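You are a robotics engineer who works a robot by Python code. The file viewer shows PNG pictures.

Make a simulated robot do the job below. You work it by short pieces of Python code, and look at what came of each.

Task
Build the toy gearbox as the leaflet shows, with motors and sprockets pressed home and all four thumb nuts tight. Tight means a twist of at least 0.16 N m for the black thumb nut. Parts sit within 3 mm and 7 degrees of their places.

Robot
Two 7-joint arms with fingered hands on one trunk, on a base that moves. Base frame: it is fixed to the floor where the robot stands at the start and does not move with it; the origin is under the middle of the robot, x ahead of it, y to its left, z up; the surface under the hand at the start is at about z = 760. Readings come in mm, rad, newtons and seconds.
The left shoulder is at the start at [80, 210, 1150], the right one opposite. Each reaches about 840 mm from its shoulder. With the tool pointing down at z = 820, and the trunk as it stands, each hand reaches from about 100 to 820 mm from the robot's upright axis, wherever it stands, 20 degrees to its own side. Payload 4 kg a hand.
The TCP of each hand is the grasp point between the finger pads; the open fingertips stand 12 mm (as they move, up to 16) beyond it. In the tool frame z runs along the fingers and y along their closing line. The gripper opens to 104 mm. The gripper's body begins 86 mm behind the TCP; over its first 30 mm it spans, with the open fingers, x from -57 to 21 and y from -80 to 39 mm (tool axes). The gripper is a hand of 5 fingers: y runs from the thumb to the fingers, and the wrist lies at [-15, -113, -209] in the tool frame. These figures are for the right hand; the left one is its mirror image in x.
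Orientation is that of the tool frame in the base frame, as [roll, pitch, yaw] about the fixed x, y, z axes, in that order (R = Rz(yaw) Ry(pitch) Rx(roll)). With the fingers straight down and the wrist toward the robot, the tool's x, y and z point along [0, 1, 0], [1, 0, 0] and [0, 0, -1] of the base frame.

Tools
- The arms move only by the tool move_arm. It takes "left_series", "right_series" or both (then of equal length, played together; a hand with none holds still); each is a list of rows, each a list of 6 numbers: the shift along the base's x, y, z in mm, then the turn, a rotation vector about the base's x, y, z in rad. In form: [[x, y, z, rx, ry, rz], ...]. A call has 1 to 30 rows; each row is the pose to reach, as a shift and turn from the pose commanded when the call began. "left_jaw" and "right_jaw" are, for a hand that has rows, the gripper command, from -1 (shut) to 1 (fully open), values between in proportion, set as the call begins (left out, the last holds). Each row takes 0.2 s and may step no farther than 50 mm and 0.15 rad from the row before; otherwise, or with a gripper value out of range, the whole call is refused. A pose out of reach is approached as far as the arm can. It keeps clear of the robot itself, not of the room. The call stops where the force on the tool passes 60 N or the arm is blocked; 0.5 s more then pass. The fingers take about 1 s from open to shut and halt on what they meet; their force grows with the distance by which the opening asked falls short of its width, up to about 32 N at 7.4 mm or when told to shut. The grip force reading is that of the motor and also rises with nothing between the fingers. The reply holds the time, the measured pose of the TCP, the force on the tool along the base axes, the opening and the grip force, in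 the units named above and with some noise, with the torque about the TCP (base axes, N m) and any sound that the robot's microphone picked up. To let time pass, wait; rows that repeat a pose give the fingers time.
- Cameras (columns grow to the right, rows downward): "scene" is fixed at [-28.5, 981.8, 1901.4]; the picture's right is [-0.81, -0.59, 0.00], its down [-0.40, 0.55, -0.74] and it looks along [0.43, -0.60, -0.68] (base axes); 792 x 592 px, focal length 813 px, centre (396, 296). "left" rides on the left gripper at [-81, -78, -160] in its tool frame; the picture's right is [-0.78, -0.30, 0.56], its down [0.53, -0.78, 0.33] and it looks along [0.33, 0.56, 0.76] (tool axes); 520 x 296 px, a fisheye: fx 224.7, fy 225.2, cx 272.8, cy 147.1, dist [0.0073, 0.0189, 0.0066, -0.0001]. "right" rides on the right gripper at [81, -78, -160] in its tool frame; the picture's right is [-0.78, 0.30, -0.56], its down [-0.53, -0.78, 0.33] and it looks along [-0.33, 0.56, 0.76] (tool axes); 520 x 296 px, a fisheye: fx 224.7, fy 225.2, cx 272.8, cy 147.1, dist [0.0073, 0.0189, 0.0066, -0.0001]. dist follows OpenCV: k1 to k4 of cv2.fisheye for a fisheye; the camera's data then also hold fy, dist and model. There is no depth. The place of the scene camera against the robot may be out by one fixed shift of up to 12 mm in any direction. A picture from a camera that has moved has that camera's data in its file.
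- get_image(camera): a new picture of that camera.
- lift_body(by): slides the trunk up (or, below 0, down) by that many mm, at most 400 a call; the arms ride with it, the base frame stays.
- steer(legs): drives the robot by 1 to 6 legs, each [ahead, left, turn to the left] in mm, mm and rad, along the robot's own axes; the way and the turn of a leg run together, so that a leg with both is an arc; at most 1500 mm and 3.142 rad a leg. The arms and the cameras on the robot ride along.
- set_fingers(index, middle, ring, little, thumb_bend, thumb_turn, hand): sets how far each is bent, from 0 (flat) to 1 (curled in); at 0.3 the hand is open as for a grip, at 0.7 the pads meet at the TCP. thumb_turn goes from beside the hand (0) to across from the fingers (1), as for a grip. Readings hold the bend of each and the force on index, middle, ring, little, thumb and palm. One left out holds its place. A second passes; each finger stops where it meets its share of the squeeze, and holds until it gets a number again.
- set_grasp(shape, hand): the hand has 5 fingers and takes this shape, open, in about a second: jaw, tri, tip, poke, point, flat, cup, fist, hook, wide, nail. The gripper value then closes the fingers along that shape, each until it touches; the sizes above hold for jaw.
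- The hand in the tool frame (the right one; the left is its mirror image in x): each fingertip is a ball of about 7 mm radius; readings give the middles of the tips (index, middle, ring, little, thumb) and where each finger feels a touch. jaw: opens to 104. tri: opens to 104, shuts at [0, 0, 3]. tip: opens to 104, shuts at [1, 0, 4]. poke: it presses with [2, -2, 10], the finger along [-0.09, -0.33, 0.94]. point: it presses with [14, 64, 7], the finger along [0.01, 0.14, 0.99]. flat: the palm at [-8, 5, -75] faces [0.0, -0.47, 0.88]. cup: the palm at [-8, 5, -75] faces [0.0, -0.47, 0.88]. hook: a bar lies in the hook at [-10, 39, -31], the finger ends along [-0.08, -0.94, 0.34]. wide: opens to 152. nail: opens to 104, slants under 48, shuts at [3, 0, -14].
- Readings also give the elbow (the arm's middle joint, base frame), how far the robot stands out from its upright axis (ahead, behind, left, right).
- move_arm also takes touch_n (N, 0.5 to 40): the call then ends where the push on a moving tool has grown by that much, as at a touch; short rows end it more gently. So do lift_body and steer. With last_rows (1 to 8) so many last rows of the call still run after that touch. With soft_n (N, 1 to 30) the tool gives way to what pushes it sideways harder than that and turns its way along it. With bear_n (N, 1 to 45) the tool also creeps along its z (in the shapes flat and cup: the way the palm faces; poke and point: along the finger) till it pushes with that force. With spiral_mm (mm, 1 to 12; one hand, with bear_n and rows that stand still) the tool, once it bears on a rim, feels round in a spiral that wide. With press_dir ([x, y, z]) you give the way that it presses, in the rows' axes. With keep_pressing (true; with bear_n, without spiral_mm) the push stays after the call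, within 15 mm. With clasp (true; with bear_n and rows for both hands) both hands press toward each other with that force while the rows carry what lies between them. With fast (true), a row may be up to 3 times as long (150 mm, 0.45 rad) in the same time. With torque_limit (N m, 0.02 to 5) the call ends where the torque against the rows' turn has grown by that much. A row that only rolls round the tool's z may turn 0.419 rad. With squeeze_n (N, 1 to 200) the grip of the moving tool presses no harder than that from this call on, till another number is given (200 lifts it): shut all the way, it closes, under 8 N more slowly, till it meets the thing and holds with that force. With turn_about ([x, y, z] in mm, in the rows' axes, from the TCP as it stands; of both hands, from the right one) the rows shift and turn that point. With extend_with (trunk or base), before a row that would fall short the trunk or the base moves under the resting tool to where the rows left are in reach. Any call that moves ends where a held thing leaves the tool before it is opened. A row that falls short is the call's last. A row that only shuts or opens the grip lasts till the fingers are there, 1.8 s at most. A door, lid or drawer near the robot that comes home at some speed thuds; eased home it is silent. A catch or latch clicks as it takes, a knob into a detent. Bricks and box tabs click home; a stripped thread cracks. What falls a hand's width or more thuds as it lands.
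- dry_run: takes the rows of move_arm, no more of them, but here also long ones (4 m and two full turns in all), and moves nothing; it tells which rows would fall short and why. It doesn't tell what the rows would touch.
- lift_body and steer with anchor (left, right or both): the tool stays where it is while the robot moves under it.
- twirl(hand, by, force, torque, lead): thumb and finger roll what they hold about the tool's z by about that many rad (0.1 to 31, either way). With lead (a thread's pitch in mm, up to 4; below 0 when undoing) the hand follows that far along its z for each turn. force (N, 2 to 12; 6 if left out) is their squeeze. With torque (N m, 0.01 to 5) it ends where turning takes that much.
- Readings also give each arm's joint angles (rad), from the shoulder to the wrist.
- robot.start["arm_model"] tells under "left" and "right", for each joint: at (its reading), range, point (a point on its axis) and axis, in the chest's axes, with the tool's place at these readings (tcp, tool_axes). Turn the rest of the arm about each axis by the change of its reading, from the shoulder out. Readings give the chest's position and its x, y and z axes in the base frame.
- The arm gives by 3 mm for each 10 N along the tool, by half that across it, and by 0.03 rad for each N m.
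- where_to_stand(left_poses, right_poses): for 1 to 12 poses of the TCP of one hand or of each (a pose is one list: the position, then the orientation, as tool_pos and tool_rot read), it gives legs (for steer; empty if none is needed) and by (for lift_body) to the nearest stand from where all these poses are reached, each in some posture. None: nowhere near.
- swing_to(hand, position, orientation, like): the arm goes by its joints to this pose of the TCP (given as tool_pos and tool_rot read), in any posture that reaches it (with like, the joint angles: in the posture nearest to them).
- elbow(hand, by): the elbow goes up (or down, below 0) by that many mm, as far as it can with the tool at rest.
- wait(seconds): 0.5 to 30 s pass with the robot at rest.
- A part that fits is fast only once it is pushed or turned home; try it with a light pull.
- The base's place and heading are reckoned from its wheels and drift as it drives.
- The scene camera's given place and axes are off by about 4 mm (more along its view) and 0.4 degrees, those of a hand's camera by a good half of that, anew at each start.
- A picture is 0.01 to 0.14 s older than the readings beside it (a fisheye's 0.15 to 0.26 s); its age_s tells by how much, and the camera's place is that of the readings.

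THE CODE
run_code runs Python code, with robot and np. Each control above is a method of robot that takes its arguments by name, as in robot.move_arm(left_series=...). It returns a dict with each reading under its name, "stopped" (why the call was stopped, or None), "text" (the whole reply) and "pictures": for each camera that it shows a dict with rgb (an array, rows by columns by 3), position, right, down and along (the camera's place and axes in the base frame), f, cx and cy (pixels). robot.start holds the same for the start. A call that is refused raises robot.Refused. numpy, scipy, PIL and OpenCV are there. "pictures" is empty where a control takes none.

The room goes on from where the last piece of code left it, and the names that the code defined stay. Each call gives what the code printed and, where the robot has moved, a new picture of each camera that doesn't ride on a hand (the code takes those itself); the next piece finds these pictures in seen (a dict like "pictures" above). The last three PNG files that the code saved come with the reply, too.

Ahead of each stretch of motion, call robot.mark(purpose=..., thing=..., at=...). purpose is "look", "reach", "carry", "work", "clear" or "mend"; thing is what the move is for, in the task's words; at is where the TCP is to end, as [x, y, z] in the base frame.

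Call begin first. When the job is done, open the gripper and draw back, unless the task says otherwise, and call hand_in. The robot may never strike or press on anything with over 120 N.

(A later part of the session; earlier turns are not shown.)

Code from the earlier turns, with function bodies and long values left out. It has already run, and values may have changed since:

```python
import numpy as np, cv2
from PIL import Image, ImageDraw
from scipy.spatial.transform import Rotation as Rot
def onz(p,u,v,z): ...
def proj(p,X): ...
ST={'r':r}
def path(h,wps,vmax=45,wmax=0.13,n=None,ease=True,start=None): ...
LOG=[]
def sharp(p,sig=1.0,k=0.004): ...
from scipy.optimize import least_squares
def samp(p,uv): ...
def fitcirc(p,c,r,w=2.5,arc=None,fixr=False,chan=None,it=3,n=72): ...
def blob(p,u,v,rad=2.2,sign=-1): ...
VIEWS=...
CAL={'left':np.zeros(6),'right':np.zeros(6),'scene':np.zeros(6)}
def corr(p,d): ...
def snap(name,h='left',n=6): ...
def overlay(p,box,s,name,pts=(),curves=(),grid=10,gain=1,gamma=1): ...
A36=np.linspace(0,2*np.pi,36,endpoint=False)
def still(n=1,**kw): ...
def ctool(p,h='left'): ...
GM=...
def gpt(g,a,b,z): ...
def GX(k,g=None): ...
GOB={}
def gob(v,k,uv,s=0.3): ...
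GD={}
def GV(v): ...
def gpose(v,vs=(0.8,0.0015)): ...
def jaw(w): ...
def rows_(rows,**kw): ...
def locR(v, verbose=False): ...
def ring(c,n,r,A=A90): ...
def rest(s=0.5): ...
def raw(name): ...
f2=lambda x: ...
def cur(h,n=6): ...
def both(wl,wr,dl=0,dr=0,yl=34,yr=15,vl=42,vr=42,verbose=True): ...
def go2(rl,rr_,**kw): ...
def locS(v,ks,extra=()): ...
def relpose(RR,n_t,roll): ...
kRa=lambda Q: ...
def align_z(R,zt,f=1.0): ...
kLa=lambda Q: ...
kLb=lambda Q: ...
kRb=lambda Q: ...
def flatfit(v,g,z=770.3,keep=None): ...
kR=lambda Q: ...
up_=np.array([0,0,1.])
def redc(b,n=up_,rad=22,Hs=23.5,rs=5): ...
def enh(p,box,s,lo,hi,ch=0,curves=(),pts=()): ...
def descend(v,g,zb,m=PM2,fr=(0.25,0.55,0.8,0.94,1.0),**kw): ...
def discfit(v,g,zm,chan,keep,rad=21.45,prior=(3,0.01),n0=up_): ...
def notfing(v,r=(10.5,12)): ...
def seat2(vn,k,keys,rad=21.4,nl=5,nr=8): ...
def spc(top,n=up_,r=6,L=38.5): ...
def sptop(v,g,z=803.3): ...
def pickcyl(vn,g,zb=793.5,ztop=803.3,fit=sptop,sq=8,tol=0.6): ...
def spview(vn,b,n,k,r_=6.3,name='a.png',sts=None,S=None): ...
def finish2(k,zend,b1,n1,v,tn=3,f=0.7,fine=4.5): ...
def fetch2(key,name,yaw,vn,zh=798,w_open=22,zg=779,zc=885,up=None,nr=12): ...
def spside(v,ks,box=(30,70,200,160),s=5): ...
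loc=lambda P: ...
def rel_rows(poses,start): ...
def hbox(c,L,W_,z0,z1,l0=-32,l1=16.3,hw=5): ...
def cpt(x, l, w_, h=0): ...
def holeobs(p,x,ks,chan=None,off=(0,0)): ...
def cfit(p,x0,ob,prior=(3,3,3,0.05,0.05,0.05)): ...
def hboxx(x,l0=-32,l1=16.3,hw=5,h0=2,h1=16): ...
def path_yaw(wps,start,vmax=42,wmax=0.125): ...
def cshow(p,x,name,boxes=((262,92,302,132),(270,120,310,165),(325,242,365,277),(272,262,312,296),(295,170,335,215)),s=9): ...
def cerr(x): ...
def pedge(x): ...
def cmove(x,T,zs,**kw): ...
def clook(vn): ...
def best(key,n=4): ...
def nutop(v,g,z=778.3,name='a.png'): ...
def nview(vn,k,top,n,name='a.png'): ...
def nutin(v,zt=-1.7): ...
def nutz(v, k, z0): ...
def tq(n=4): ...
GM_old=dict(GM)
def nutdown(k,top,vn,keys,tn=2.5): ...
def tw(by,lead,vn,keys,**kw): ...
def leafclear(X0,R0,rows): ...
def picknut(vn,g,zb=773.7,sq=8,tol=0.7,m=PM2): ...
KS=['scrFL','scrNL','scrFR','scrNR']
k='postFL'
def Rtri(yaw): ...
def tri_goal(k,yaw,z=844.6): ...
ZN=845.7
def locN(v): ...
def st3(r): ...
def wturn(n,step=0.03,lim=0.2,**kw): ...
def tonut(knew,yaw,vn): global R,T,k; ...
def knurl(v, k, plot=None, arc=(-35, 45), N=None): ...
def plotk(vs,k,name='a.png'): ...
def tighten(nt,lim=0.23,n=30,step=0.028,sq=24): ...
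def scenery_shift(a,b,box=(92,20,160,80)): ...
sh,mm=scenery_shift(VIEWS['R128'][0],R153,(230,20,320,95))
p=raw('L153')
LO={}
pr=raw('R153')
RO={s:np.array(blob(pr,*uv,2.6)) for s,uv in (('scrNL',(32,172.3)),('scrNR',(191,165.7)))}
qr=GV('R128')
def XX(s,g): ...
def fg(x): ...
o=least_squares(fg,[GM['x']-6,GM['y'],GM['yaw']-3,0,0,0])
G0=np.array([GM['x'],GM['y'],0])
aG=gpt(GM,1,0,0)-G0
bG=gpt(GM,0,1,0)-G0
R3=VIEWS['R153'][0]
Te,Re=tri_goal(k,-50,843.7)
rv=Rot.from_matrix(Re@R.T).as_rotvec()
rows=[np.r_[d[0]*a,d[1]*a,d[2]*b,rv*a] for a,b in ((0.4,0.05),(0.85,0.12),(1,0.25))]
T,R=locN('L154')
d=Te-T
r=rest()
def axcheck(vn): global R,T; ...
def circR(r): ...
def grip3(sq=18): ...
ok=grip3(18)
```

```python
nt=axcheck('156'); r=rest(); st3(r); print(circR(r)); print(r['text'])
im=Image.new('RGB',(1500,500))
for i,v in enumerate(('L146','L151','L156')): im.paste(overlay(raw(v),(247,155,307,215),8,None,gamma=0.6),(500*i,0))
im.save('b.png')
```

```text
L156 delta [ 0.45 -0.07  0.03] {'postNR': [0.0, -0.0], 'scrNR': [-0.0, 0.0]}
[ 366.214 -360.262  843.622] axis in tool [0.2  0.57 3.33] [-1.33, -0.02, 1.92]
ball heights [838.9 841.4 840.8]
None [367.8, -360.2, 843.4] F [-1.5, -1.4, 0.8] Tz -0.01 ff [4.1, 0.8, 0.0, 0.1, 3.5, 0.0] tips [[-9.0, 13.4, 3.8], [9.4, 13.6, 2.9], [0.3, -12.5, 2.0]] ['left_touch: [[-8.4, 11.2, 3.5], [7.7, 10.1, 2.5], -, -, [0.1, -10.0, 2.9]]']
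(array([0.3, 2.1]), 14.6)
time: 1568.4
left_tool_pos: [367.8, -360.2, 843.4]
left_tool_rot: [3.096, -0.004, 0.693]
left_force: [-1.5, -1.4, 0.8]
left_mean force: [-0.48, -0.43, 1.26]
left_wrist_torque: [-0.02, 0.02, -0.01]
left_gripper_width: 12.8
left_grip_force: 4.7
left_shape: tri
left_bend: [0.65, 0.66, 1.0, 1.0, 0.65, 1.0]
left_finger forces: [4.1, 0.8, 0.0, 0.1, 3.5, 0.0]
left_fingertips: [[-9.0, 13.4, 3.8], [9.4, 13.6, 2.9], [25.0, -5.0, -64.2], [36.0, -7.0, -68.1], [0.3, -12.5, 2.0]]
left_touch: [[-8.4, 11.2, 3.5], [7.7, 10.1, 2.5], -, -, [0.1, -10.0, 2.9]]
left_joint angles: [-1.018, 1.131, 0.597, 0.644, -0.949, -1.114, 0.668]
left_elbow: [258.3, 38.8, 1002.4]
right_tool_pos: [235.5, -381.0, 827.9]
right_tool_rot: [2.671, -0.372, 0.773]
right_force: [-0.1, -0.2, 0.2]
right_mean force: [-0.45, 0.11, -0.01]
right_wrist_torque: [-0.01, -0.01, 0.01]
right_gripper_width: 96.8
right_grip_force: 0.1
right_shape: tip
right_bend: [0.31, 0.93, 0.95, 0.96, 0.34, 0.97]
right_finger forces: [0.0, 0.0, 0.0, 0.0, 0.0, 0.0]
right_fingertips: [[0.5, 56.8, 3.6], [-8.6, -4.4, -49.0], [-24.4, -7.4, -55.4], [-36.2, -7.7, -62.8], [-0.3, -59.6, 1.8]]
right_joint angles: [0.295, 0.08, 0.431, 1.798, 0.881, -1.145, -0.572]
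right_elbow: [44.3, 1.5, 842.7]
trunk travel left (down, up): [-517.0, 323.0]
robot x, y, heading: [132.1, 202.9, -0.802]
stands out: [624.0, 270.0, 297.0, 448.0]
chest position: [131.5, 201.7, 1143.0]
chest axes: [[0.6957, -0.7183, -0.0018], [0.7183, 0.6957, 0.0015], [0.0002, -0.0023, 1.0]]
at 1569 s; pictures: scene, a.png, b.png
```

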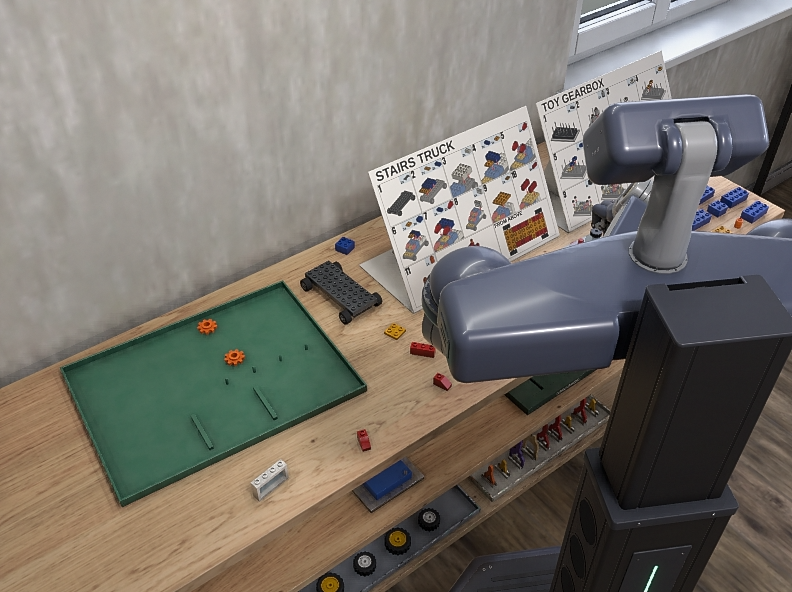

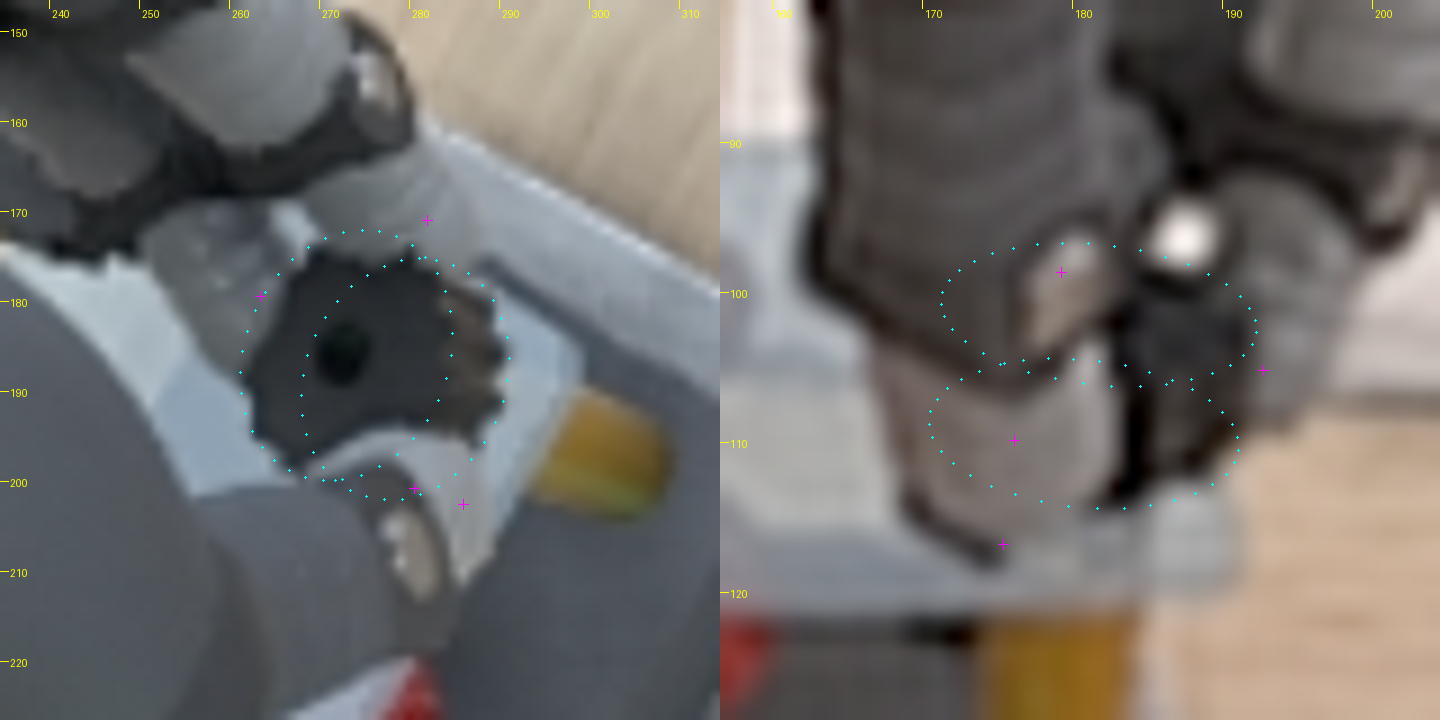

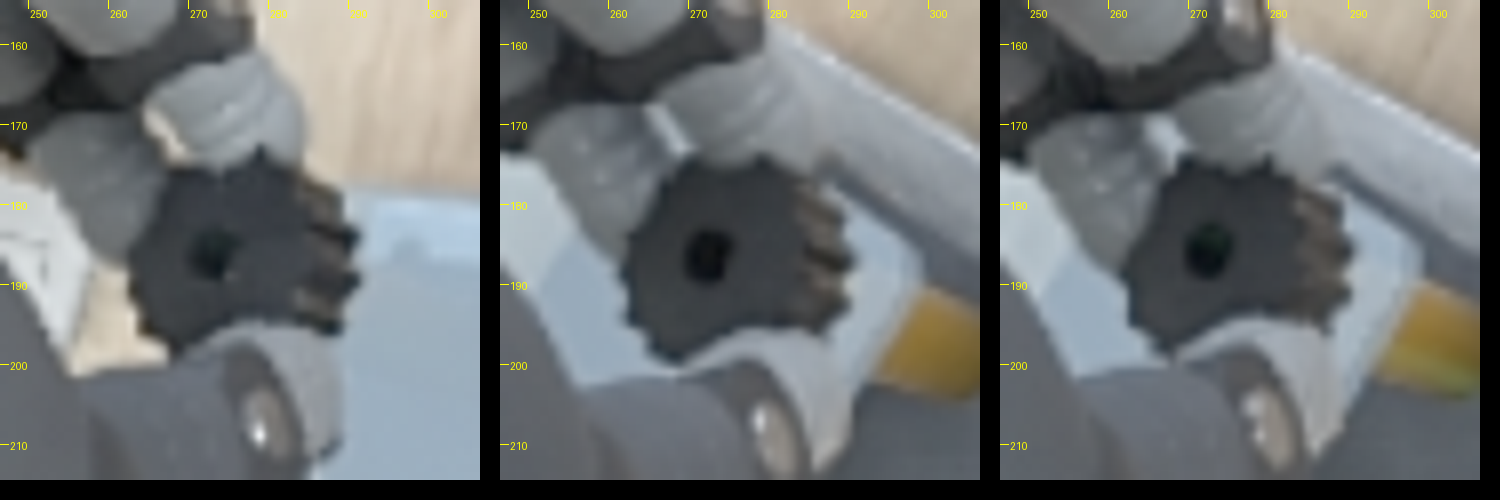

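```python
r=still(2,squeeze_n=11); st3(r); print(circR(r),r['left_grip_force'])
for i in range(2): r=rest(); st3(r); print(circR(r),r['left_grip_force'])
```

```text
None [367.9, -360.0, 844.6] F [0.6, 1.1, 0.9] Tz -0.01 ff [6.5, 4.4, 0.1, 0.0, 7.3, 0.0] tips [[-9.7, 12.7, 5.1], [8.2, 11.3, 3.2], [0.7, -12.3, 3.5]] ['left_touch: [[-8.9, 11.6, 5.1], [6.7, 9.9, 4.3], -, -, [-0.4, -10.6, 2.8]]']
(array([-1.6,  1.4]), 13.9) 8.0
None [367.7, -360.4, 844.9] F [-2.7, 8.8, 17.3] Tz 0.14 ff [0.0, 0.0, 0.0, 0.0, 0.1, 0.1] tips [[-10.0, 12.0, 5.3], [8.2, 11.3, 3.2], [0.7, -12.5, 3.5]] []
(array([-1.3,  1.2]), 13.9) 9.5
None [367.5, -360.2, 844.6] F [1.4, 0.6, 1.6] Tz 0.02 ff [7.2, 4.8, 0.1, 0.0, 9.0, 0.0] tips [[-11.2, 12.0, 5.0], [8.2, 11.3, 3.2], [0.6, -12.5, 3.3]] ['left_touch: [[-10.4, 10.5, 4.6], [6.6, 9.6, 4.3], -, -, [1.1, -10.4, 3.7]]']
(array([-1.9,  1.4]), 14.1) 10.7
at 1574 s; pictures: scene
```

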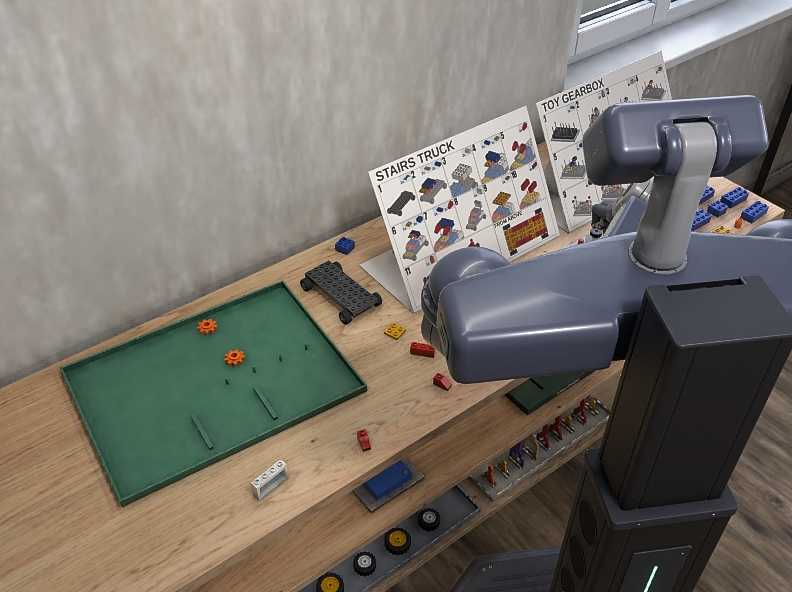

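```python
def okgrip(r):
    P=np.array(r['left_fingertips'])[[0,1,4]]; c,rr=circR(r); return rr>=13.2 and P[2,2]>=1.7 and abs(P[2,0])<3.2 and P[0,0]>-13 and P[1,0]<13
def stepturn(n,sq=None,step=0.04,rows=3,goal=0.2):
    for i in range(n):
        kw={'squeeze_n':sq} if (sq and i==0) else {}
        r=rows_([[0,0,0,0,0,-step*(j+1)] for j in range(rows)],**kw); a=r['left_wrist_torque'][2]; g1=okgrip(r)
        if g1: r=rest()
        print('yaw',round(np.degrees(r['left_tool_rot'][2])-90,1),'Tz',a,r['left_wrist_torque'][2],'F',r['left_force'],'ff',np.array(r['left_finger forces'])[[0,1,4]],np.array(r['left_fingertips'])[[0,1,4]].tolist(),circR(r)[1],r['stopped'])
        if not okgrip(r): still(2,left_jaw=jaw(32)); print('opened'); return False
        if (a+r['left_wrist_torque'][2])/2>=goal: return True
    return None
print(stepturn(4,sq=15))
```

```text
yaw -56.5 Tz 0.06 -0.06 F [11.6, -0.9, 1.2] ff [7.  0.  0.2] [[-10.2, 10.6, 5.4], [9.1, 6.4, 1.6], [3.3, 1.7, -0.5]] 10.4 None
opened
False
at 1581 s; pictures: scene
```

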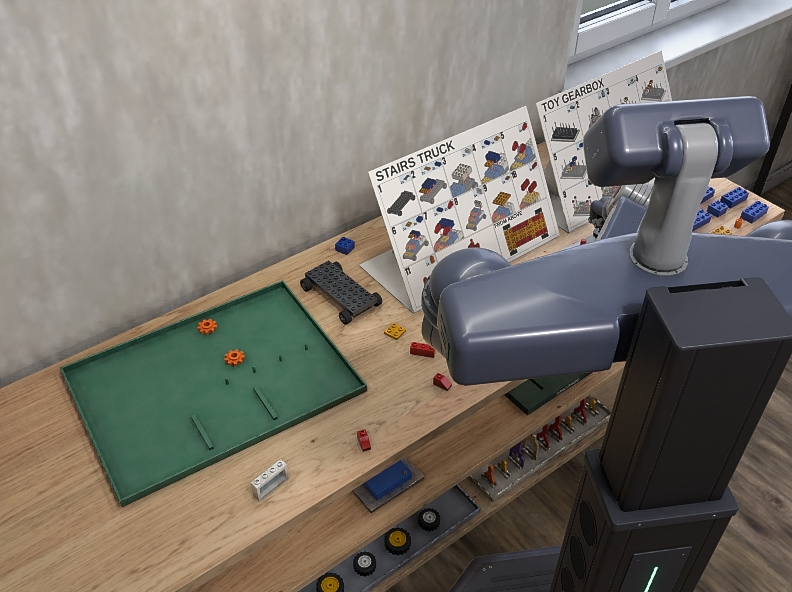

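```python
st3(LOG[-2]); st3(LOG[-1]); r=rest(); st3(r); print(r['left_mean force'])
snap('L157',n=6); snap('R157','right',12)
overlay(raw('L157'),(230,130,370,260),6,'a.png',pts=[GX(s) for s in KS]+[XX(s,GM) for s in ('postFR','postNR')],gamma=0.7)
overlay(sharp(R153|{'rgb':R157['rgb']},1.0,0.015),(15,65,215,190),6,'b.png',gamma=0.7)
```

```text
None [368.3, -359.5, 845.1] F [-1.5, 14.3, 18.2] Tz 0.06 ff [0.0, 0.1, 0.0, 0.1, 0.0, 0.1] tips [[-9.6, 13.2, 5.3], [9.0, 9.1, 4.2], [0.6, -12.5, 3.3]] []
None [371.6, -359.9, 850.2] F [-6.7, 9.0, 8.1] Tz 0.14 ff [0.0, 13.1, 0.0, 0.0, 0.0, 0.0] tips [[-8.9, 22.6, 4.2], [9.4, 20.2, 2.4], [0.2, -24.6, 3.6]] ['left_touch: [-, [11.0, 28.0, 4.8], -, -, -]']
None [368.3, -362.9, 848.9] F [-10.2, -1.2, 6.1] Tz -0.29 ff [0.0, 11.7, 0.0, 0.1, 0.0, 0.0] tips [[-8.9, 22.6, 4.2], [7.6, 28.2, 5.1], [0.2, -24.6, 3.6]] ['left_touch: [-, [12.7, 34.7, 4.9], -, -, -]']
[-10.79, 0.51, 6.15]
at 1589 s; pictures: scene, a.png, b.png
```

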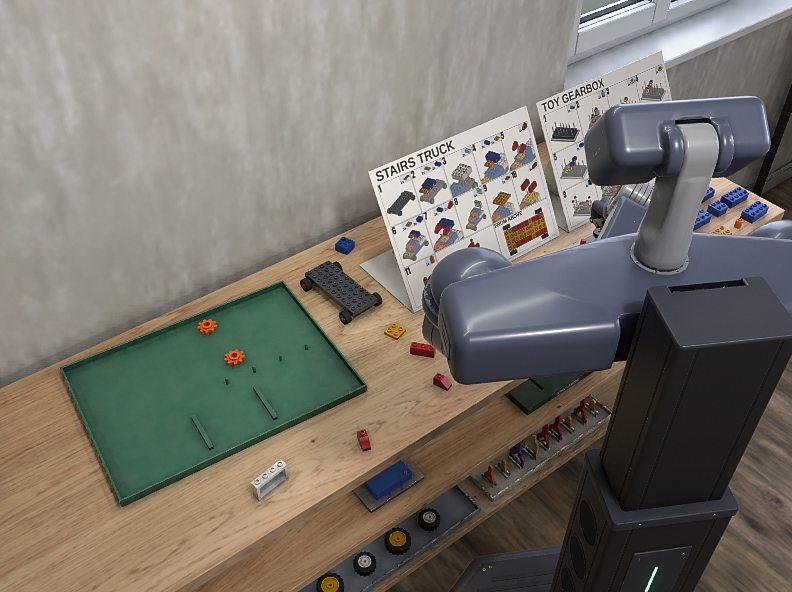

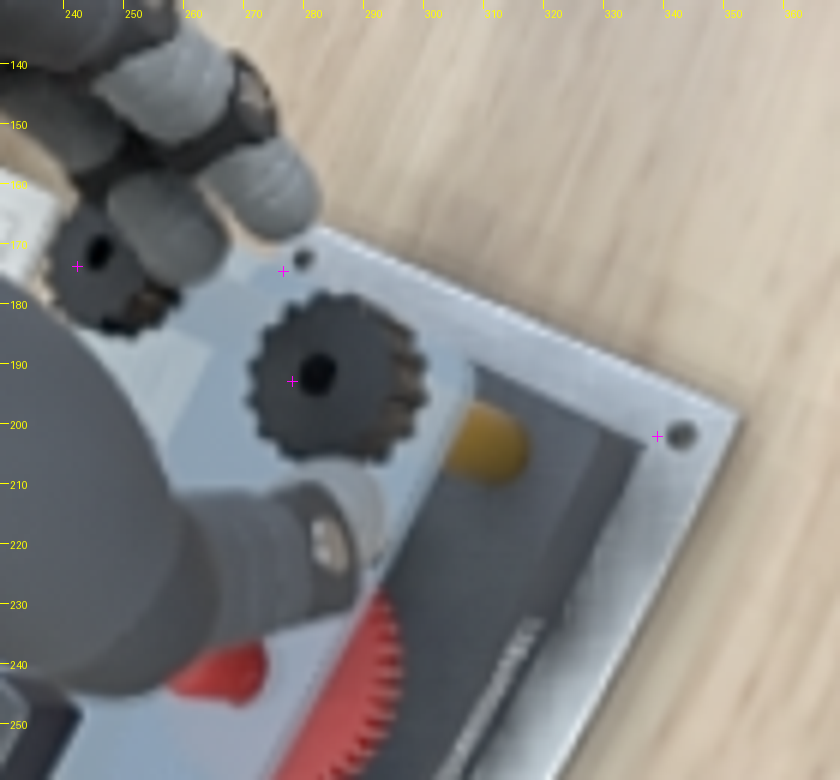

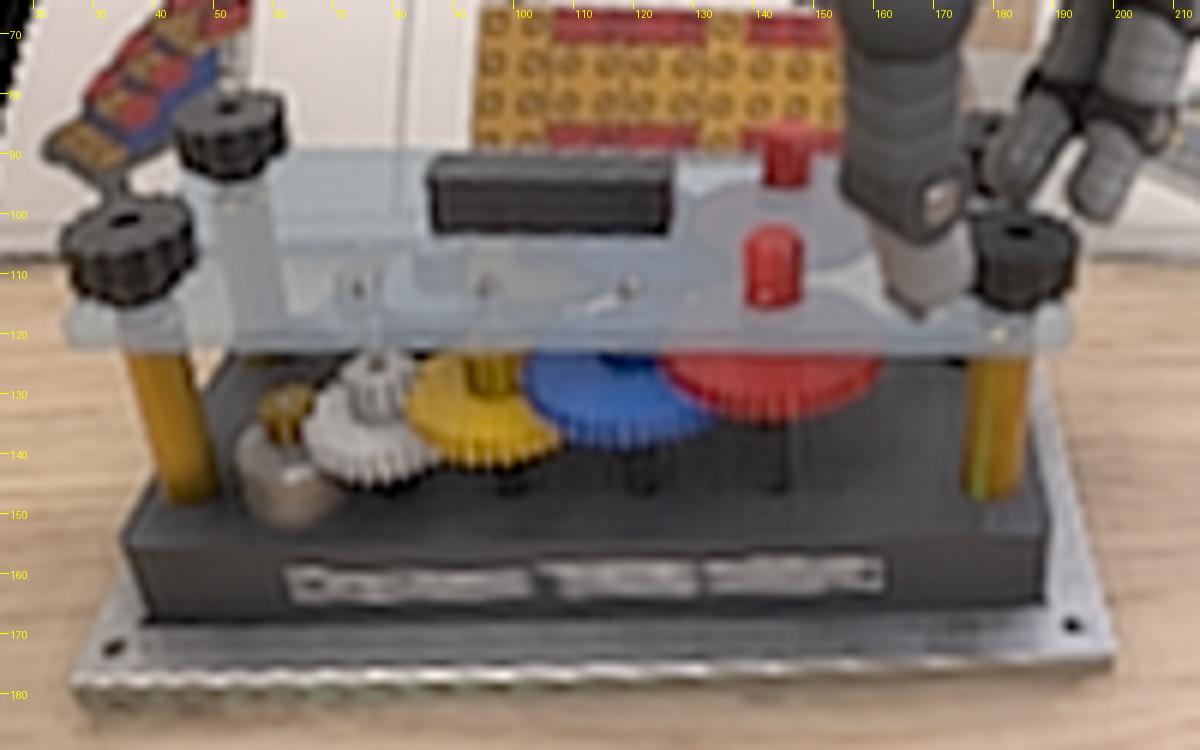

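```python
robot.mark(purpose='mend',thing='thumb nut',at=[364,-361,868])
r=rows_([[-2.5,0.5,2],[-4,1.5,8],[-5,2.5,19]]); st3(r); r=rest(); st3(r)
snap('L158',n=8); snap('R158','right',12)
def refit(vl,vr,LU,RU):
    global G0,aG,bG,R3
    sh,mm=scenery_shift(VIEWS['R128'][0],VIEWS[vr][0],(230,20,320,95)); p=raw(vl); LO={}
    for s,uv in LU.items():
        z=ZN if s[0]=='p' else GM['zs']; b=blob(p,*uv,3.6 if s[0]=='p' else 2.8); c,rr,e=fitcirc(p,onz(p,*b,z),3.0,w=1.6,chan=(-1,-1,-1)); LO[s]=proj(p,c) if e<0.25 else np.array(b)
    pr=raw(vr); RO={s:np.array(blob(pr,*uv,2.6)) for s,uv in RU.items()}; qr=GV('R128')
    def fg(x):
        g=dict(GM); g.update(x=x[0],y=x[1],yaw=x[2]); pl=corr(VIEWS[vl][0],CAL['left']+np.r_[x[3:6],0,0,0])
        return np.concatenate([(proj(pl,XX(s,g))-uv)/0.25 for s,uv in LO.items()]+[(proj(qr,XX(s,g))+sh-uv)/0.35 for s,uv in RO.items()]+[x[3:6]/0.9])
    o=least_squares(fg,[GM['x'],GM['y'],GM['yaw'],0,0,0]); print(sh,o.x.round(2),(o.x[:3]-[GM['x'],GM['y'],GM['yaw']]).round(2),o.fun.round(1))
    GM.update(x=o.x[0],y=o.x[1],yaw=o.x[2]); G0=np.array([GM['x'],GM['y'],0]); aG=gpt(GM,1,0,0)-G0; bG=gpt(GM,0,1,0)-G0
    print('total',np.round([GM['x']-GM_old['x'],GM['y']-GM_old['y'],GM['yaw']-GM_old['yaw']],1))
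    GOB[vr]={}; [gob(vr,s,uv,0.15) for s,uv in RO.items()]; GD[vr]=GD['R128'].copy(); gpose(vr)
    R3=VIEWS[vr][0]; VIEWS['R3']=VIEWS[vr]; GOB['R3']=GOB[vr]; GD['R3']=GD[vr]
overlay(raw('L158'),(230,130,370,260),6,'a.png',pts=[GX(s) for s in KS]+[XX(s,GM) for s in ('postFR','postNR')],gamma=0.7)
overlay(sharp(raw('R158'),1.0,0.015),(15,65,215,190),6,'b.png',gamma=0.7)
```

```text
None [363.5, -357.3, 862.7] F [0.9, 0.5, 0.8] Tz -0.02 ff [0.0, 0.1, 0.0, 0.0, 0.0, 0.0] tips [[-8.9, 22.6, 4.2], [7.4, 24.0, 3.4], [0.2, -24.6, 3.6]] []
None [363.4, -357.3, 862.6] F [0.0, 0.2, 0.0] Tz 0.02 ff [0.1, 0.1, 0.0, 0.0, 0.0, 0.0] tips [[-8.9, 22.6, 4.2], [7.4, 24.0, 3.4], [0.2, -24.6, 3.6]] []
at 1598 s; pictures: scene, a.png, b.png
```

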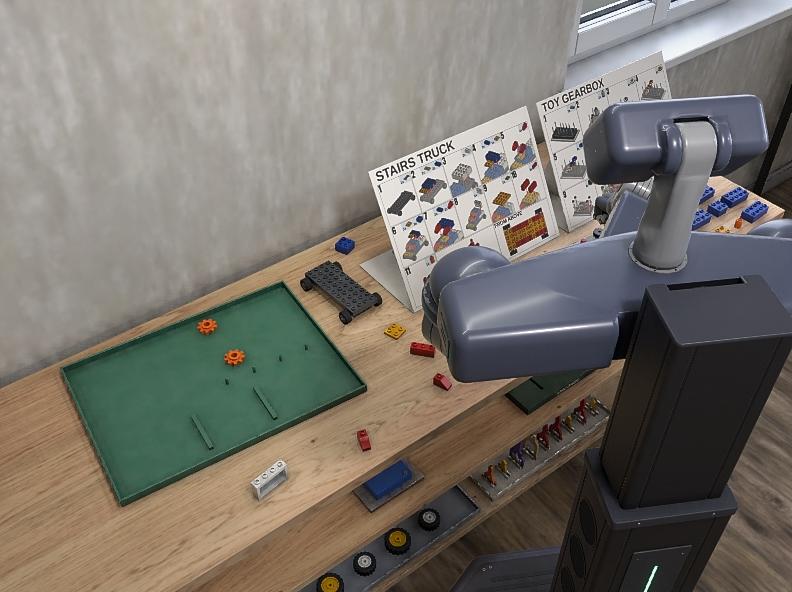

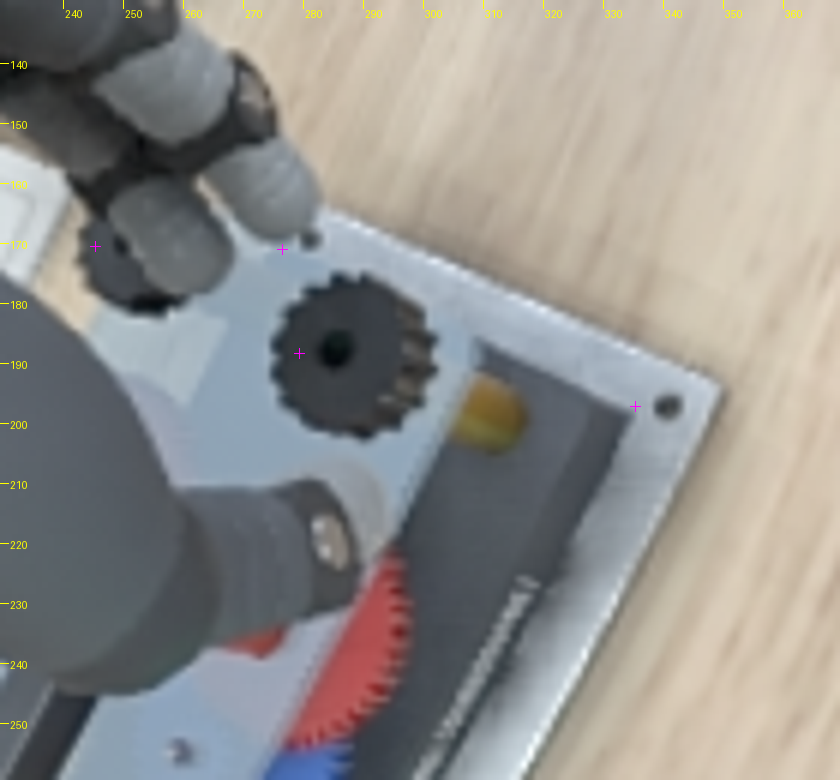

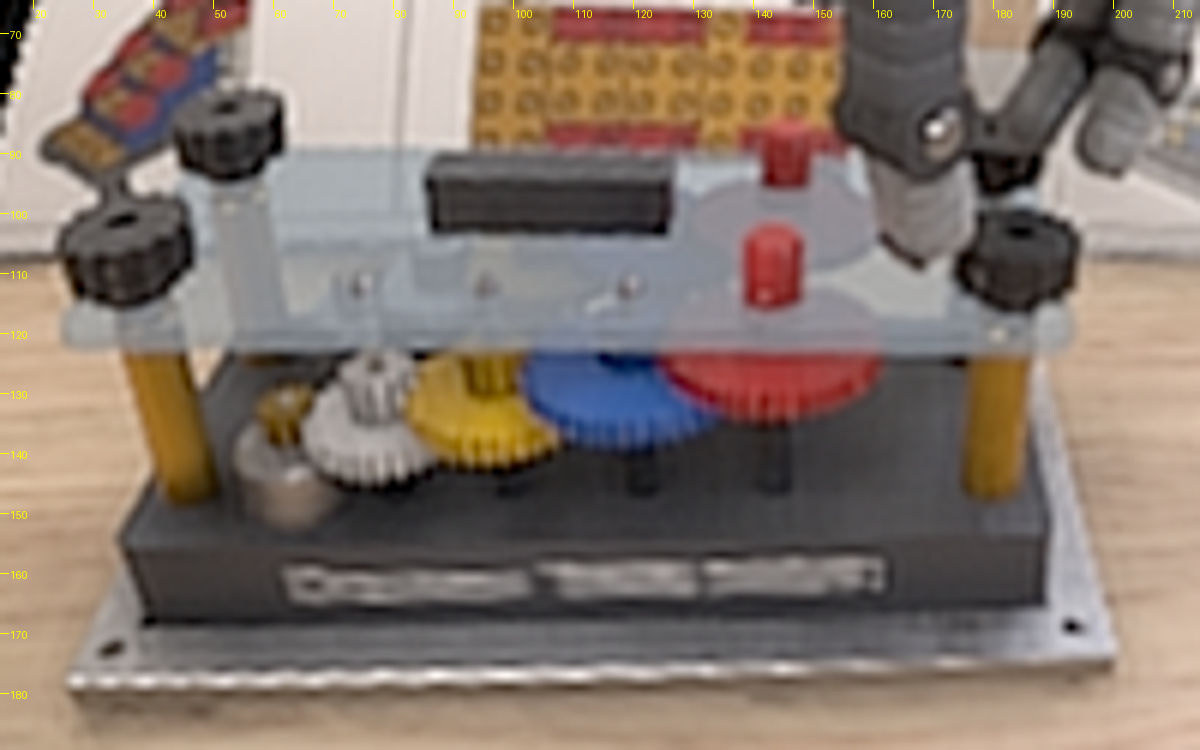

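```python
refit('L158','R158',{'postNR':(285.3,187.4),'scrNR':(340.5,196.8),'scrFR':(281,169)},{'scrNL':(33,172.2),'scrNR':(192.7,168.4)})
T,R=locN('L158'); print(T)
for i,x in enumerate(LOG):
    try:
        ff=np.array(x['left_finger forces']); 
        if x['left_grip_force']>2.5 and x['left_gripper_width']>6 and ff.max()<0.5: print(i,x['time'],x['left_force'],x['left_grip_force'],x['left_gripper_width'],x['left_shape'])
    except Exception as e: pass
def knurl2(v,k):
    p=GV(v); g=np.r_[GX(k)[:2],ZN]
    p=raw(v); X,R=ctool(VIEWS[v][0]); return None
def phase(v,uv0,gy):
    p=raw(v); uv=blob(p,*uv0,4.0); c,rr,e=fitcirc(p,onz(p,*uv,ZN+0.5),3.0,w=1.6,chan=(-1,-1,-1))
    a0=np.arctan2(*(p['position']-c)[1::-1]); a=a0+np.radians(np.arange(-15,62,0.5)); U=np.c_[np.cos(a),np.sin(a),0*a]
    I=np.mean([samp(p,proj(p,c+U*r_-[0,0,10])).mean(-1) for r_ in (11.0,11.4,11.8)],0); A=np.c_[np.cos(14*a),np.sin(14*a),np.ones_like(a),a-a0]; x=np.linalg.lstsq(A,I,rcond=None)[0]
    return round(float((np.degrees(np.arctan2(x[1],x[0]))/14-gy)%(360/14)),1),round(float(np.hypot(x[0],x[1])),1)
print([phase(v,uv,gy) for v,uv,gy in (('L138',(273.3,187.5),-13.5),('L150b',(273.5,186.2),-13.5),('L151',(272.6,186.7),-13.5),('L153',(301,204.6),-17.9),('L155',(272.6,185.7),-17.9),('L158',(285.3,187.4),GM['yaw']))])
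```

```text
[0. 0.] [ 412.38 -290.23  -19.29   -0.81    0.69    0.03] [-3.93 -1.43 -1.37] [-0.3  0.3 -0.3  0.2  0.4 -0.4  0.4  0.5  0.1 -0.1 -0.9  0.8  0. ]
total [-13.6   7.1  -5.5]
L158 delta [-0.76  0.66 -0.  ] {'postNR': [-0.0, 0.0], 'scrNR': [-0.0, -0.0]}
[ 361.54  -357.745  862.004]
55 164.2 [0.4, -0.5, 0.2] 4.8 17.5 tip
[(2.2, 29.0), (2.0, 33.1), (2.2, 32.0), (5.7, 23.3), (6.6, 32.1), (4.5, 36.2)]
at 1598 s; pictures: none, as the robot has not moved
```

```python
print(LOG[-3]['text'])
for x in LOG[-34:]:
    print(x['time'],x['left_shape'],x['left_gripper_width'],x['left_grip_force'],np.array(x['left_finger forces'])[[0,1,4]],x['left_force'],x['left_wrist_torque'][2],x['right_force'],x['left_joint angles'][3])
```

```text
time: 1576.9
left_tool_pos: [368.3, -359.5, 845.1]
left_tool_rot: [3.099, -0.001, 0.579]
left_force: [-1.5, 14.3, 18.2]
left_wrist_torque: [0.48, 0.09, 0.06]
left_gripper_width: 3.3
left_grip_force: 15.4
left_shape: tri
left_bend: [0.62, 0.69, 1.0, 1.0, 0.68, 1.0]
left_finger forces: [0.0, 0.1, 0.0, 0.1, 0.0, 0.1]
left_fingertips: [[-9.6, 13.2, 5.3], [9.0, 9.1, 4.2], [25.1, -3.1, -66.4], [37.0, -6.2, -71.4], [0.6, -12.5, 3.3]]
left_joint angles: [-1.019, 1.105, 0.618, 0.709, -0.862, -1.084, 0.496]
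left_elbow: [257.6, 42.7, 991.9]
right_tool_pos: [236.4, -379.9, 828.8]
right_tool_rot: [2.672, -0.371, 0.771]
right_force: [0.0, 0.8, -0.1]
right_wrist_torque: [0.0, -0.03, 0.01]
right_gripper_width: 96.8
right_grip_force: 0.0
right_shape: tip
right_bend: [0.31, 0.93, 0.95, 0.96, 0.34, 0.97]
right_finger forces: [0.0, 0.0, 0.0, 0.0, 0.0, 0.0]
right_fingertips: [[0.5, 56.8, 3.6], [-8.6, -4.4, -49.0], [-24.4, -7.4, -55.4], [-36.2, -7.7, -62.8], [-0.3, -59.6, 1.8]]
right_joint angles: [0.295, 0.082, 0.433, 1.796, 0.881, -1.145, -0.572]
right_elbow: [44.3, 1.5, 842.7]
left joints allow a turn about the tool's z of: [1.396, -0.524]
trunk travel left (down, up): [-517.0, 323.0]
robot x, y, heading: [132.1, 202.9, -0.802]
stands out: [622.0, 270.0, 298.0, 448.0]
chest position: [129.8, 203.9, 1142.2]
chest axes: [[0.6958, -0.7182, -0.0011], [0.7182, 0.6958, 0.0007], [0.0003, -0.0013, 1.0]]
1352.6 tip 19.3 8.1 [7.  0.  6.7] [0.6, -0.6, -0.1] 0.04 [0.1, 0.9, 0.2] 1.279
1358.8 tip 27.4 0.0 [0.  0.  0.1] [0.0, 0.4, -0.9] 0.01 [0.8, 0.4, 0.5] 1.267
1410.7 tip 24.7 0.0 [0. 0. 0.] [-0.3, 0.7, 1.1] 0.0 [0.2, -0.5, 0.0] 1.265
1417.3 tip 30.7 0.0 [0.  0.1 0. ] [-0.3, 0.3, 0.2] 0.02 [-1.1, -0.2, 1.1] 1.285
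1420.7 tri 38.9 0.0 [0.  0.  0.1] [-0.1, -0.1, 0.7] -0.03 [-0.2, -0.3, 0.6] 1.285
1429.7 tri 30.2 0.0 [0.  0.  0.1] [-0.5, 0.3, -0.4] 0.02 [0.4, 0.4, -0.3] 1.278
1435.4 tri 16.2 7.5 [4.5 2.8 6.3] [-0.1, -0.3, 2.4] 0.06 [0.6, -0.1, -0.8] 1.281
1436.9 tri 16.1 16.3 [ 8.6  6.  14.3] [0.5, 0.7, 2.4] 0.06 [-0.5, 1.1, 0.2] 1.281
1446.4 tri 15.9 16.2 [ 8.6 10.4 14.8] [2.0, 0.7, -0.7] 0.22 [0.7, -0.7, -0.2] 1.475
1451.6 tri 14.8 16.0 [ 9.4  8.7 14.7] [3.2, 1.6, 1.0] 0.16 [0.0, 0.7, -0.1] 1.489
1459.3 tri 32.0 0.0 [0. 0. 0.] [1.0, -0.4, 0.0] 0.03 [0.4, 0.1, -0.7] 0.435
1463.2 tri 32.2 0.0 [0. 0. 0.] [-1.1, -0.3, 2.9] 0.02 [-0.8, 0.0, 0.2] 0.4
1467.3 tri 15.8 6.8 [3.7 3.  5.9] [0.3, -0.1, 1.5] -0.04 [0.2, -0.5, -0.2] 0.4
1468.4 tri 13.7 18.2 [ 8.7  8.2 16.8] [0.1, 0.7, 0.3] 0.0 [-0.1, -0.1, 0.1] 0.401
1477.0 tri 14.4 17.7 [10.9 11.8 16.6] [2.4, -0.1, 0.7] 0.16 [0.5, -0.9, 0.4] 0.627
1484.4 tri 12.6 18.6 [12.2 10.9 17.3] [0.7, -1.0, 1.2] 0.11 [0.7, 0.9, 0.9] 0.632
1491.6 tri 13.0 18.1 [12.2 10.  16.9] [1.7, -0.1, 0.6] 0.11 [-0.4, -0.3, 1.1] 0.635
1503.0 tri 12.4 25.6 [17.6 17.  23.9] [1.8, 0.2, -0.1] 0.12 [-0.3, 0.6, -0.5] 0.634
1504.5 tri 12.3 25.8 [18.1 17.9 25.4] [2.8, -1.6, 0.1] 0.22 [0.3, -0.3, 0.2] 0.614
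1514.5 tri 32.2 0.0 [0.  0.  0.1] [0.1, 0.0, -1.0] 0.01 [0.3, 0.2, -0.8] 0.578
1518.0 tri 32.2 0.1 [0.1 0.1 0. ] [-0.1, -0.5, -0.3] 0.01 [-0.4, -0.4, 0.2] 0.539
1521.1 tri 32.2 0.0 [0. 0. 0.] [0.6, -0.4, -0.2] -0.02 [0.4, -0.3, 0.5] 0.534
1522.5 tri 18.5 4.2 [2.9 1.4 2.8] [1.1, -1.2, 0.5] -0.02 [-0.3, -0.9, 0.0] 0.532
1527.0 tri 12.6 20.9 [ 8.9  7.7 12. ] [2.0, 1.8, 0.9] 0.0 [-0.6, 0.5, -0.4] 0.534
1531.0 tri 0.0 23.9 [8.4 0.  0. ] [1.0, -5.7, -1.1] 0.02 [-0.1, -0.1, -0.3] 0.709
1541.4 tri 0.0 5.9 [0.1 0.  0.1] [0.0, -0.6, -0.4] 0.02 [1.0, -0.1, 0.5] 0.696
1542.9 tri 30.9 0.0 [0.1 0.  0. ] [0.5, -0.1, -0.1] -0.02 [0.2, -0.4, 0.2] 0.696
1551.0 tri 30.9 0.1 [0.1 0.  0. ] [0.4, 0.3, -0.2] 0.03 [0.1, 0.0, 0.7] 0.672
1554.9 tri 30.9 0.0 [0.  0.1 0. ] [-1.0, 0.4, 0.0] -0.04 [-0.1, 0.3, 0.3] 0.644
1561.1 tri 15.3 5.1 [3.7 0.7 3.8] [0.1, -0.5, 1.1] -0.04 [-0.5, 0.4, 0.5] 0.644
1572.2 tri 8.7 8.0 [6.5 4.4 7.3] [0.6, 1.1, 0.9] -0.01 [-1.1, -0.7, -0.5] 0.646
1576.9 tri 3.3 15.4 [0.  0.1 0. ] [-1.5, 14.3, 18.2] 0.06 [0.0, 0.8, -0.1] 0.709
1580.7 tri 31.8 0.1 [ 0.  13.1  0. ] [-6.7, 9.0, 8.1] 0.14 [0.2, -0.2, -0.4] 0.719
1591.1 tri 32.4 0.1 [0.  0.1 0. ] [0.9, 0.5, 0.8] -0.02 [-0.1, 0.2, -0.2] 0.756
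at 1598 s; pictures: none, as the robot has not moved
```

```python
def tonut(knew,yaw,vn,rel=True,zt=844.0):
    global k,T,R
    k=knew; robot.mark(purpose='reach',thing='thumb nut',at=[round(float(GX(k)[0])),round(float(GX(k)[1])),844])
    X0,R0=cur('left'); Te,Re=tri_goal(k,yaw,845.0); d=(Te-X0)
    w=([(X0+[0,0,17],R0)] if rel else [])+[(np.r_[(X0+d*0.5)[:2],873],Rot.from_rotvec(0.5*Rot.from_matrix(Re@R0.T).as_rotvec()).as_matrix()@R0),(Te+[0,0,18],Re)]
    rows=path('left',w,start=(X0,R0),vmax=36,wmax=0.12)
    if rel: rows=np.vstack([[[0]*6,[0]*6,[0,0,6,0,0,0]],rows[rows[:,2]>8]])
    t=robot.dry_run(left_series=np.vstack([rows,rows[-1]-[0,0,18,0,0,0]]).tolist())['text']
    if not t.startswith('every row'): print(t); raise RuntimeError('short')
    r=rows_(rows,left_jaw=jaw(31)); r=rest(); snap('L'+vn,n=4); T,R=locN('L'+vn)
    Te,Re=tri_goal(k,yaw,zt); d=Te-T; rv=Rot.from_matrix(Re@R.T).as_rotvec(); print('corr',d.round(2),rv.round(3))
    r=rows_([np.r_[d[0]*min(1,2.5*f),d[1]*min(1,2.5*f),d[2]*f,rv*min(1,2.5*f)] for f in (0.25,0.55,0.8,0.95,1)],touch_n=2.5); print(r['stopped']); r=rest(); st3(r); print(r['left_elbow'])
    return axcheck(vn+'b')
nt=tonut('postNL',-27,'159',rel=False)
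```

```text
L159 delta [ 1.19  0.02 -0.29] {'postFR': [0.0, -0.1], 'postNL': [0.0, -0.0], 'postNR': [-0.1, 0.0], 'scrNL': [0.1, 0.2], 'scrNR': [-0.1, -0.0]}
corr [ -1.49   0.02 -20.9 ] [-0.001  0.007 -0.   ]
stopped in row 5 (left hand): the force on the tool changed by as much as was asked; the commanded pose now lies on the row's line, as far along as the tool got
None [414.7, -202.4, 845.1] F [-0.3, 0.3, 0.8] Tz 0.01 ff [0.0, 1.0, 0.1, 0.0, 0.0, 0.0] tips [[-8.9, 21.2, 3.7], [9.0, 22.3, 3.6], [-0.5, -23.6, 2.4]] ['left_touch: [-, [7.2, 40.6, 0.4], -, -, -]']
[232.9, 124.9, 913.4]
L159b delta [ 0.42 -0.08 -0.  ] {'postFR': [-0.1, -0.0], 'postNL': [0.2, -0.1], 'postNR': [0.1, 0.0], 'scrNL': [-0.2, 0.1], 'scrNR': [-0.1, -0.0]}
[ 413.828 -202.526  843.895] axis in tool [0.71 2.44 3.4 ] [-0.12, 0.61, 0.85]
ball heights [841.1 841.2 840.5]
at 1611 s; pictures: scene, a.png
```

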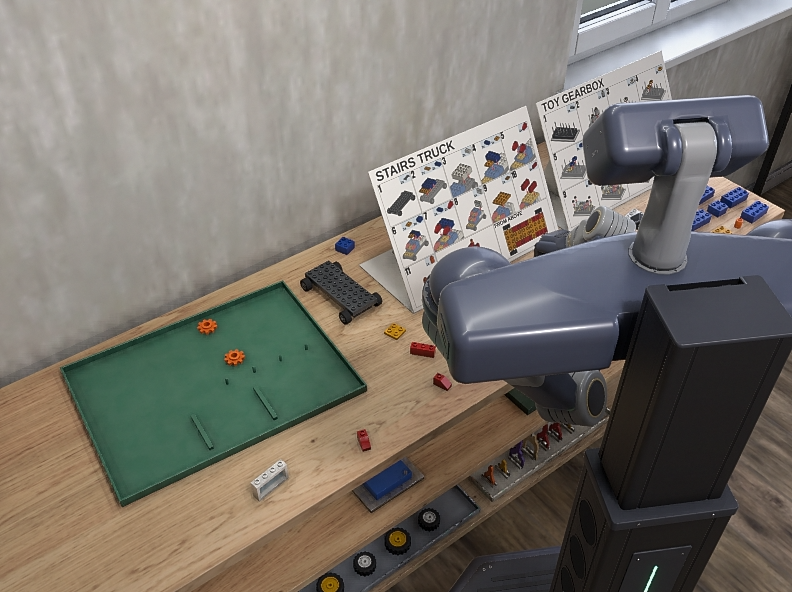

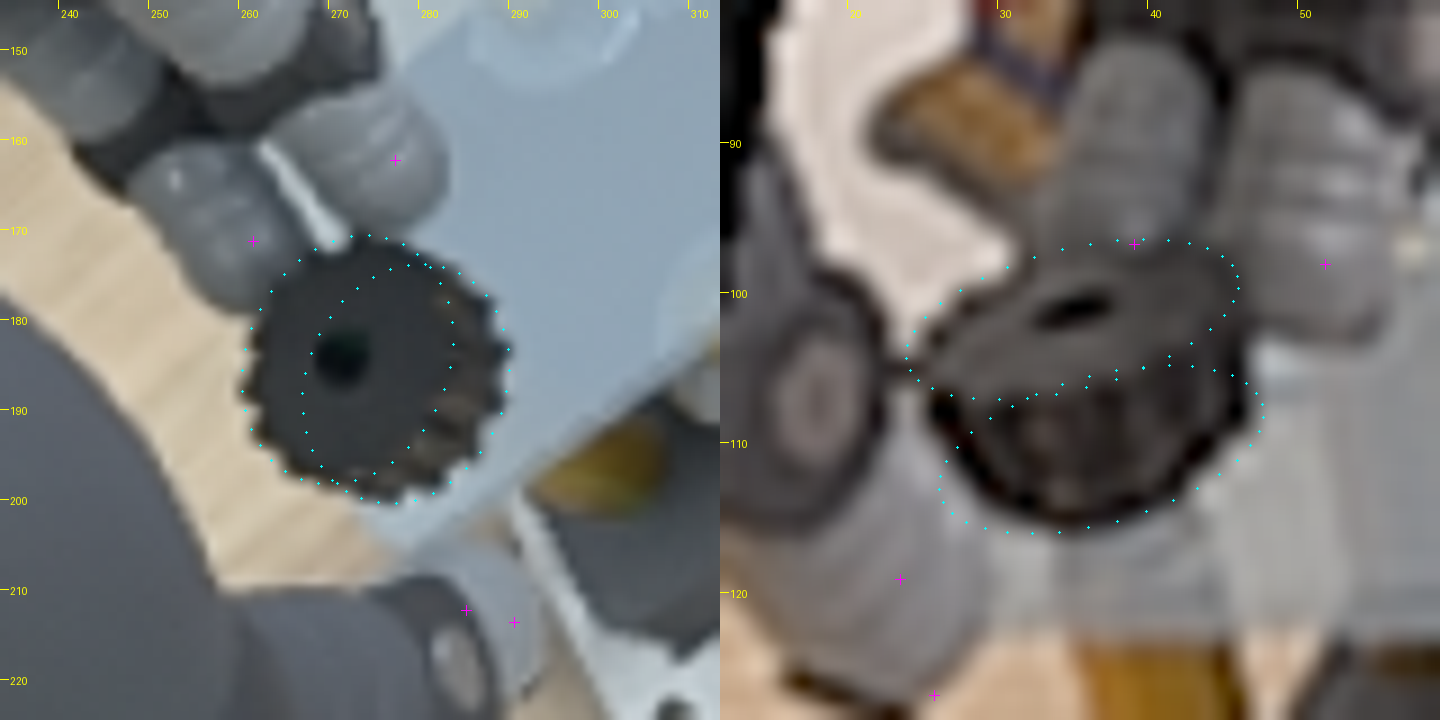

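```python
robot.mark(purpose='work',thing='thumb nut',at=[round(float(GX(k)[0])),round(float(GX(k)[1])),844])
d=R@np.array([0.3,1.6,0]); d[2]=0
r=rows_([d*0.3,d*0.7,d],left_jaw=-1,squeeze_n=7); st3(r); print(circR(r),r['left_grip_force'])
for i in range(2): r=rest(); st3(r); print(circR(r),r['left_grip_force'])
```

```text
None [417.4, -203.2, 845.6] F [-0.4, -0.7, 0.0] Tz 0.01 ff [3.6, 3.4, 0.1, 0.0, 6.4, 0.0] tips [[-9.0, 15.9, 4.3], [8.1, 16.6, 3.6], [0.2, -16.8, 3.3]] ['left_touch: [[-7.2, 12.0, 4.5], [6.5, 11.2, 4.3], -, -, [-0.3, -10.6, 3.2]]']
(array([0.2, 0.8]), 17.6) 6.6
None [417.4, -203.1, 845.8] F [-0.3, -0.2, -0.6] Tz 0.03 ff [3.7, 3.3, 0.0, 0.0, 6.5, 0.1] tips [[-9.0, 15.9, 4.3], [8.1, 16.6, 3.6], [-1.1, -16.6, 3.5]] ['left_touch: [[-6.6, 12.0, 3.6], [6.2, 11.2, 3.9], -, -, [-0.6, -10.0, 3.3]]']
(array([0.2, 0.9]), 17.6) 7.2
None [417.4, -203.1, 845.8] F [-1.6, 0.3, -0.2] Tz 0.01 ff [3.7, 3.3, 0.1, 0.1, 6.5, 0.0] tips [[-9.0, 15.9, 4.3], [8.1, 16.6, 3.6], [-1.1, -16.6, 3.5]] ['left_touch: [[-7.2, 11.8, 4.5], [6.5, 10.3, 4.0], -, -, [-1.3, -11.0, 3.2]]']
(array([0.2, 0.9]), 17.6) 7.0
at 1615 s; pictures: scene
```

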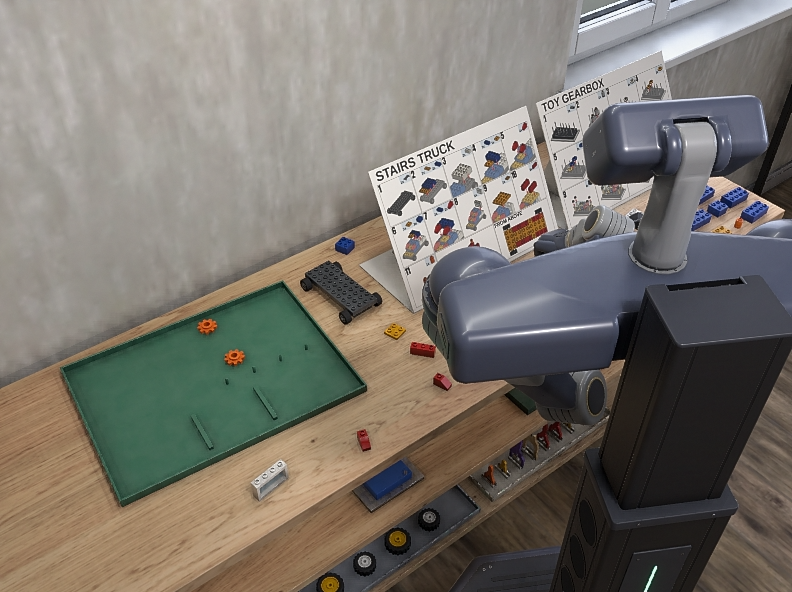

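```python
r=still(2,squeeze_n=18); r=rest(); st3(r); print(circR(r))
if circR(r)[1]>15.5:
    r=wturn(24,step=0.028,lim=0.22); t1=tq(4); print(circR(ST['r']))
```

```text
None [417.3, -202.8, 845.5] F [-0.5, 0.6, -0.3] Tz 0.01 ff [9.2, 6.6, 0.1, 0.0, 17.2, 0.0] tips [[-9.0, 15.9, 4.3], [8.8, 15.3, 2.6], [-0.6, -16.2, 2.8]] ['left_touch: [[-8.0, 11.8, 4.2], [6.2, 10.7, 3.1], -, -, [-1.3, -11.3, 3.3]]']
(array([-0.6,  1. ]), 17.2)
None [419.8, -201.4, 843.6] F [6.0, 2.4, -0.3] Tz 0.25 ff [10.6, 12.8, 0.1, 0.0, 16.7, 0.1] tips [[-8.2, 16.5, 3.7], [9.2, 13.0, 3.1], [-0.6, -16.2, 2.8]] ['left_touch: [[-7.3, 13.2, 3.9], [5.5, 10.1, 3.0], -, -, [-0.5, -10.3, 3.1]]']
turned -0.664 []
torque [-0.    -0.008  0.262] [0.3  0.26 0.25 0.24] force [5.45 1.92 0.78] fingers [10.6, 10.7, 0.0, 0.0, 16.4, 0.0] tips [[-9.0, 15.9, 4.2], [-0.6, -16.2, 2.8]] ['left_touch: [[-6.9, 12.8, 4.5], [5.6, 9.8, 4.3], -, -, [0.2, -10.5, 3.1]]']
(array([-2.3,  0.5]), 16.8)
at 1628 s; pictures: scene
```

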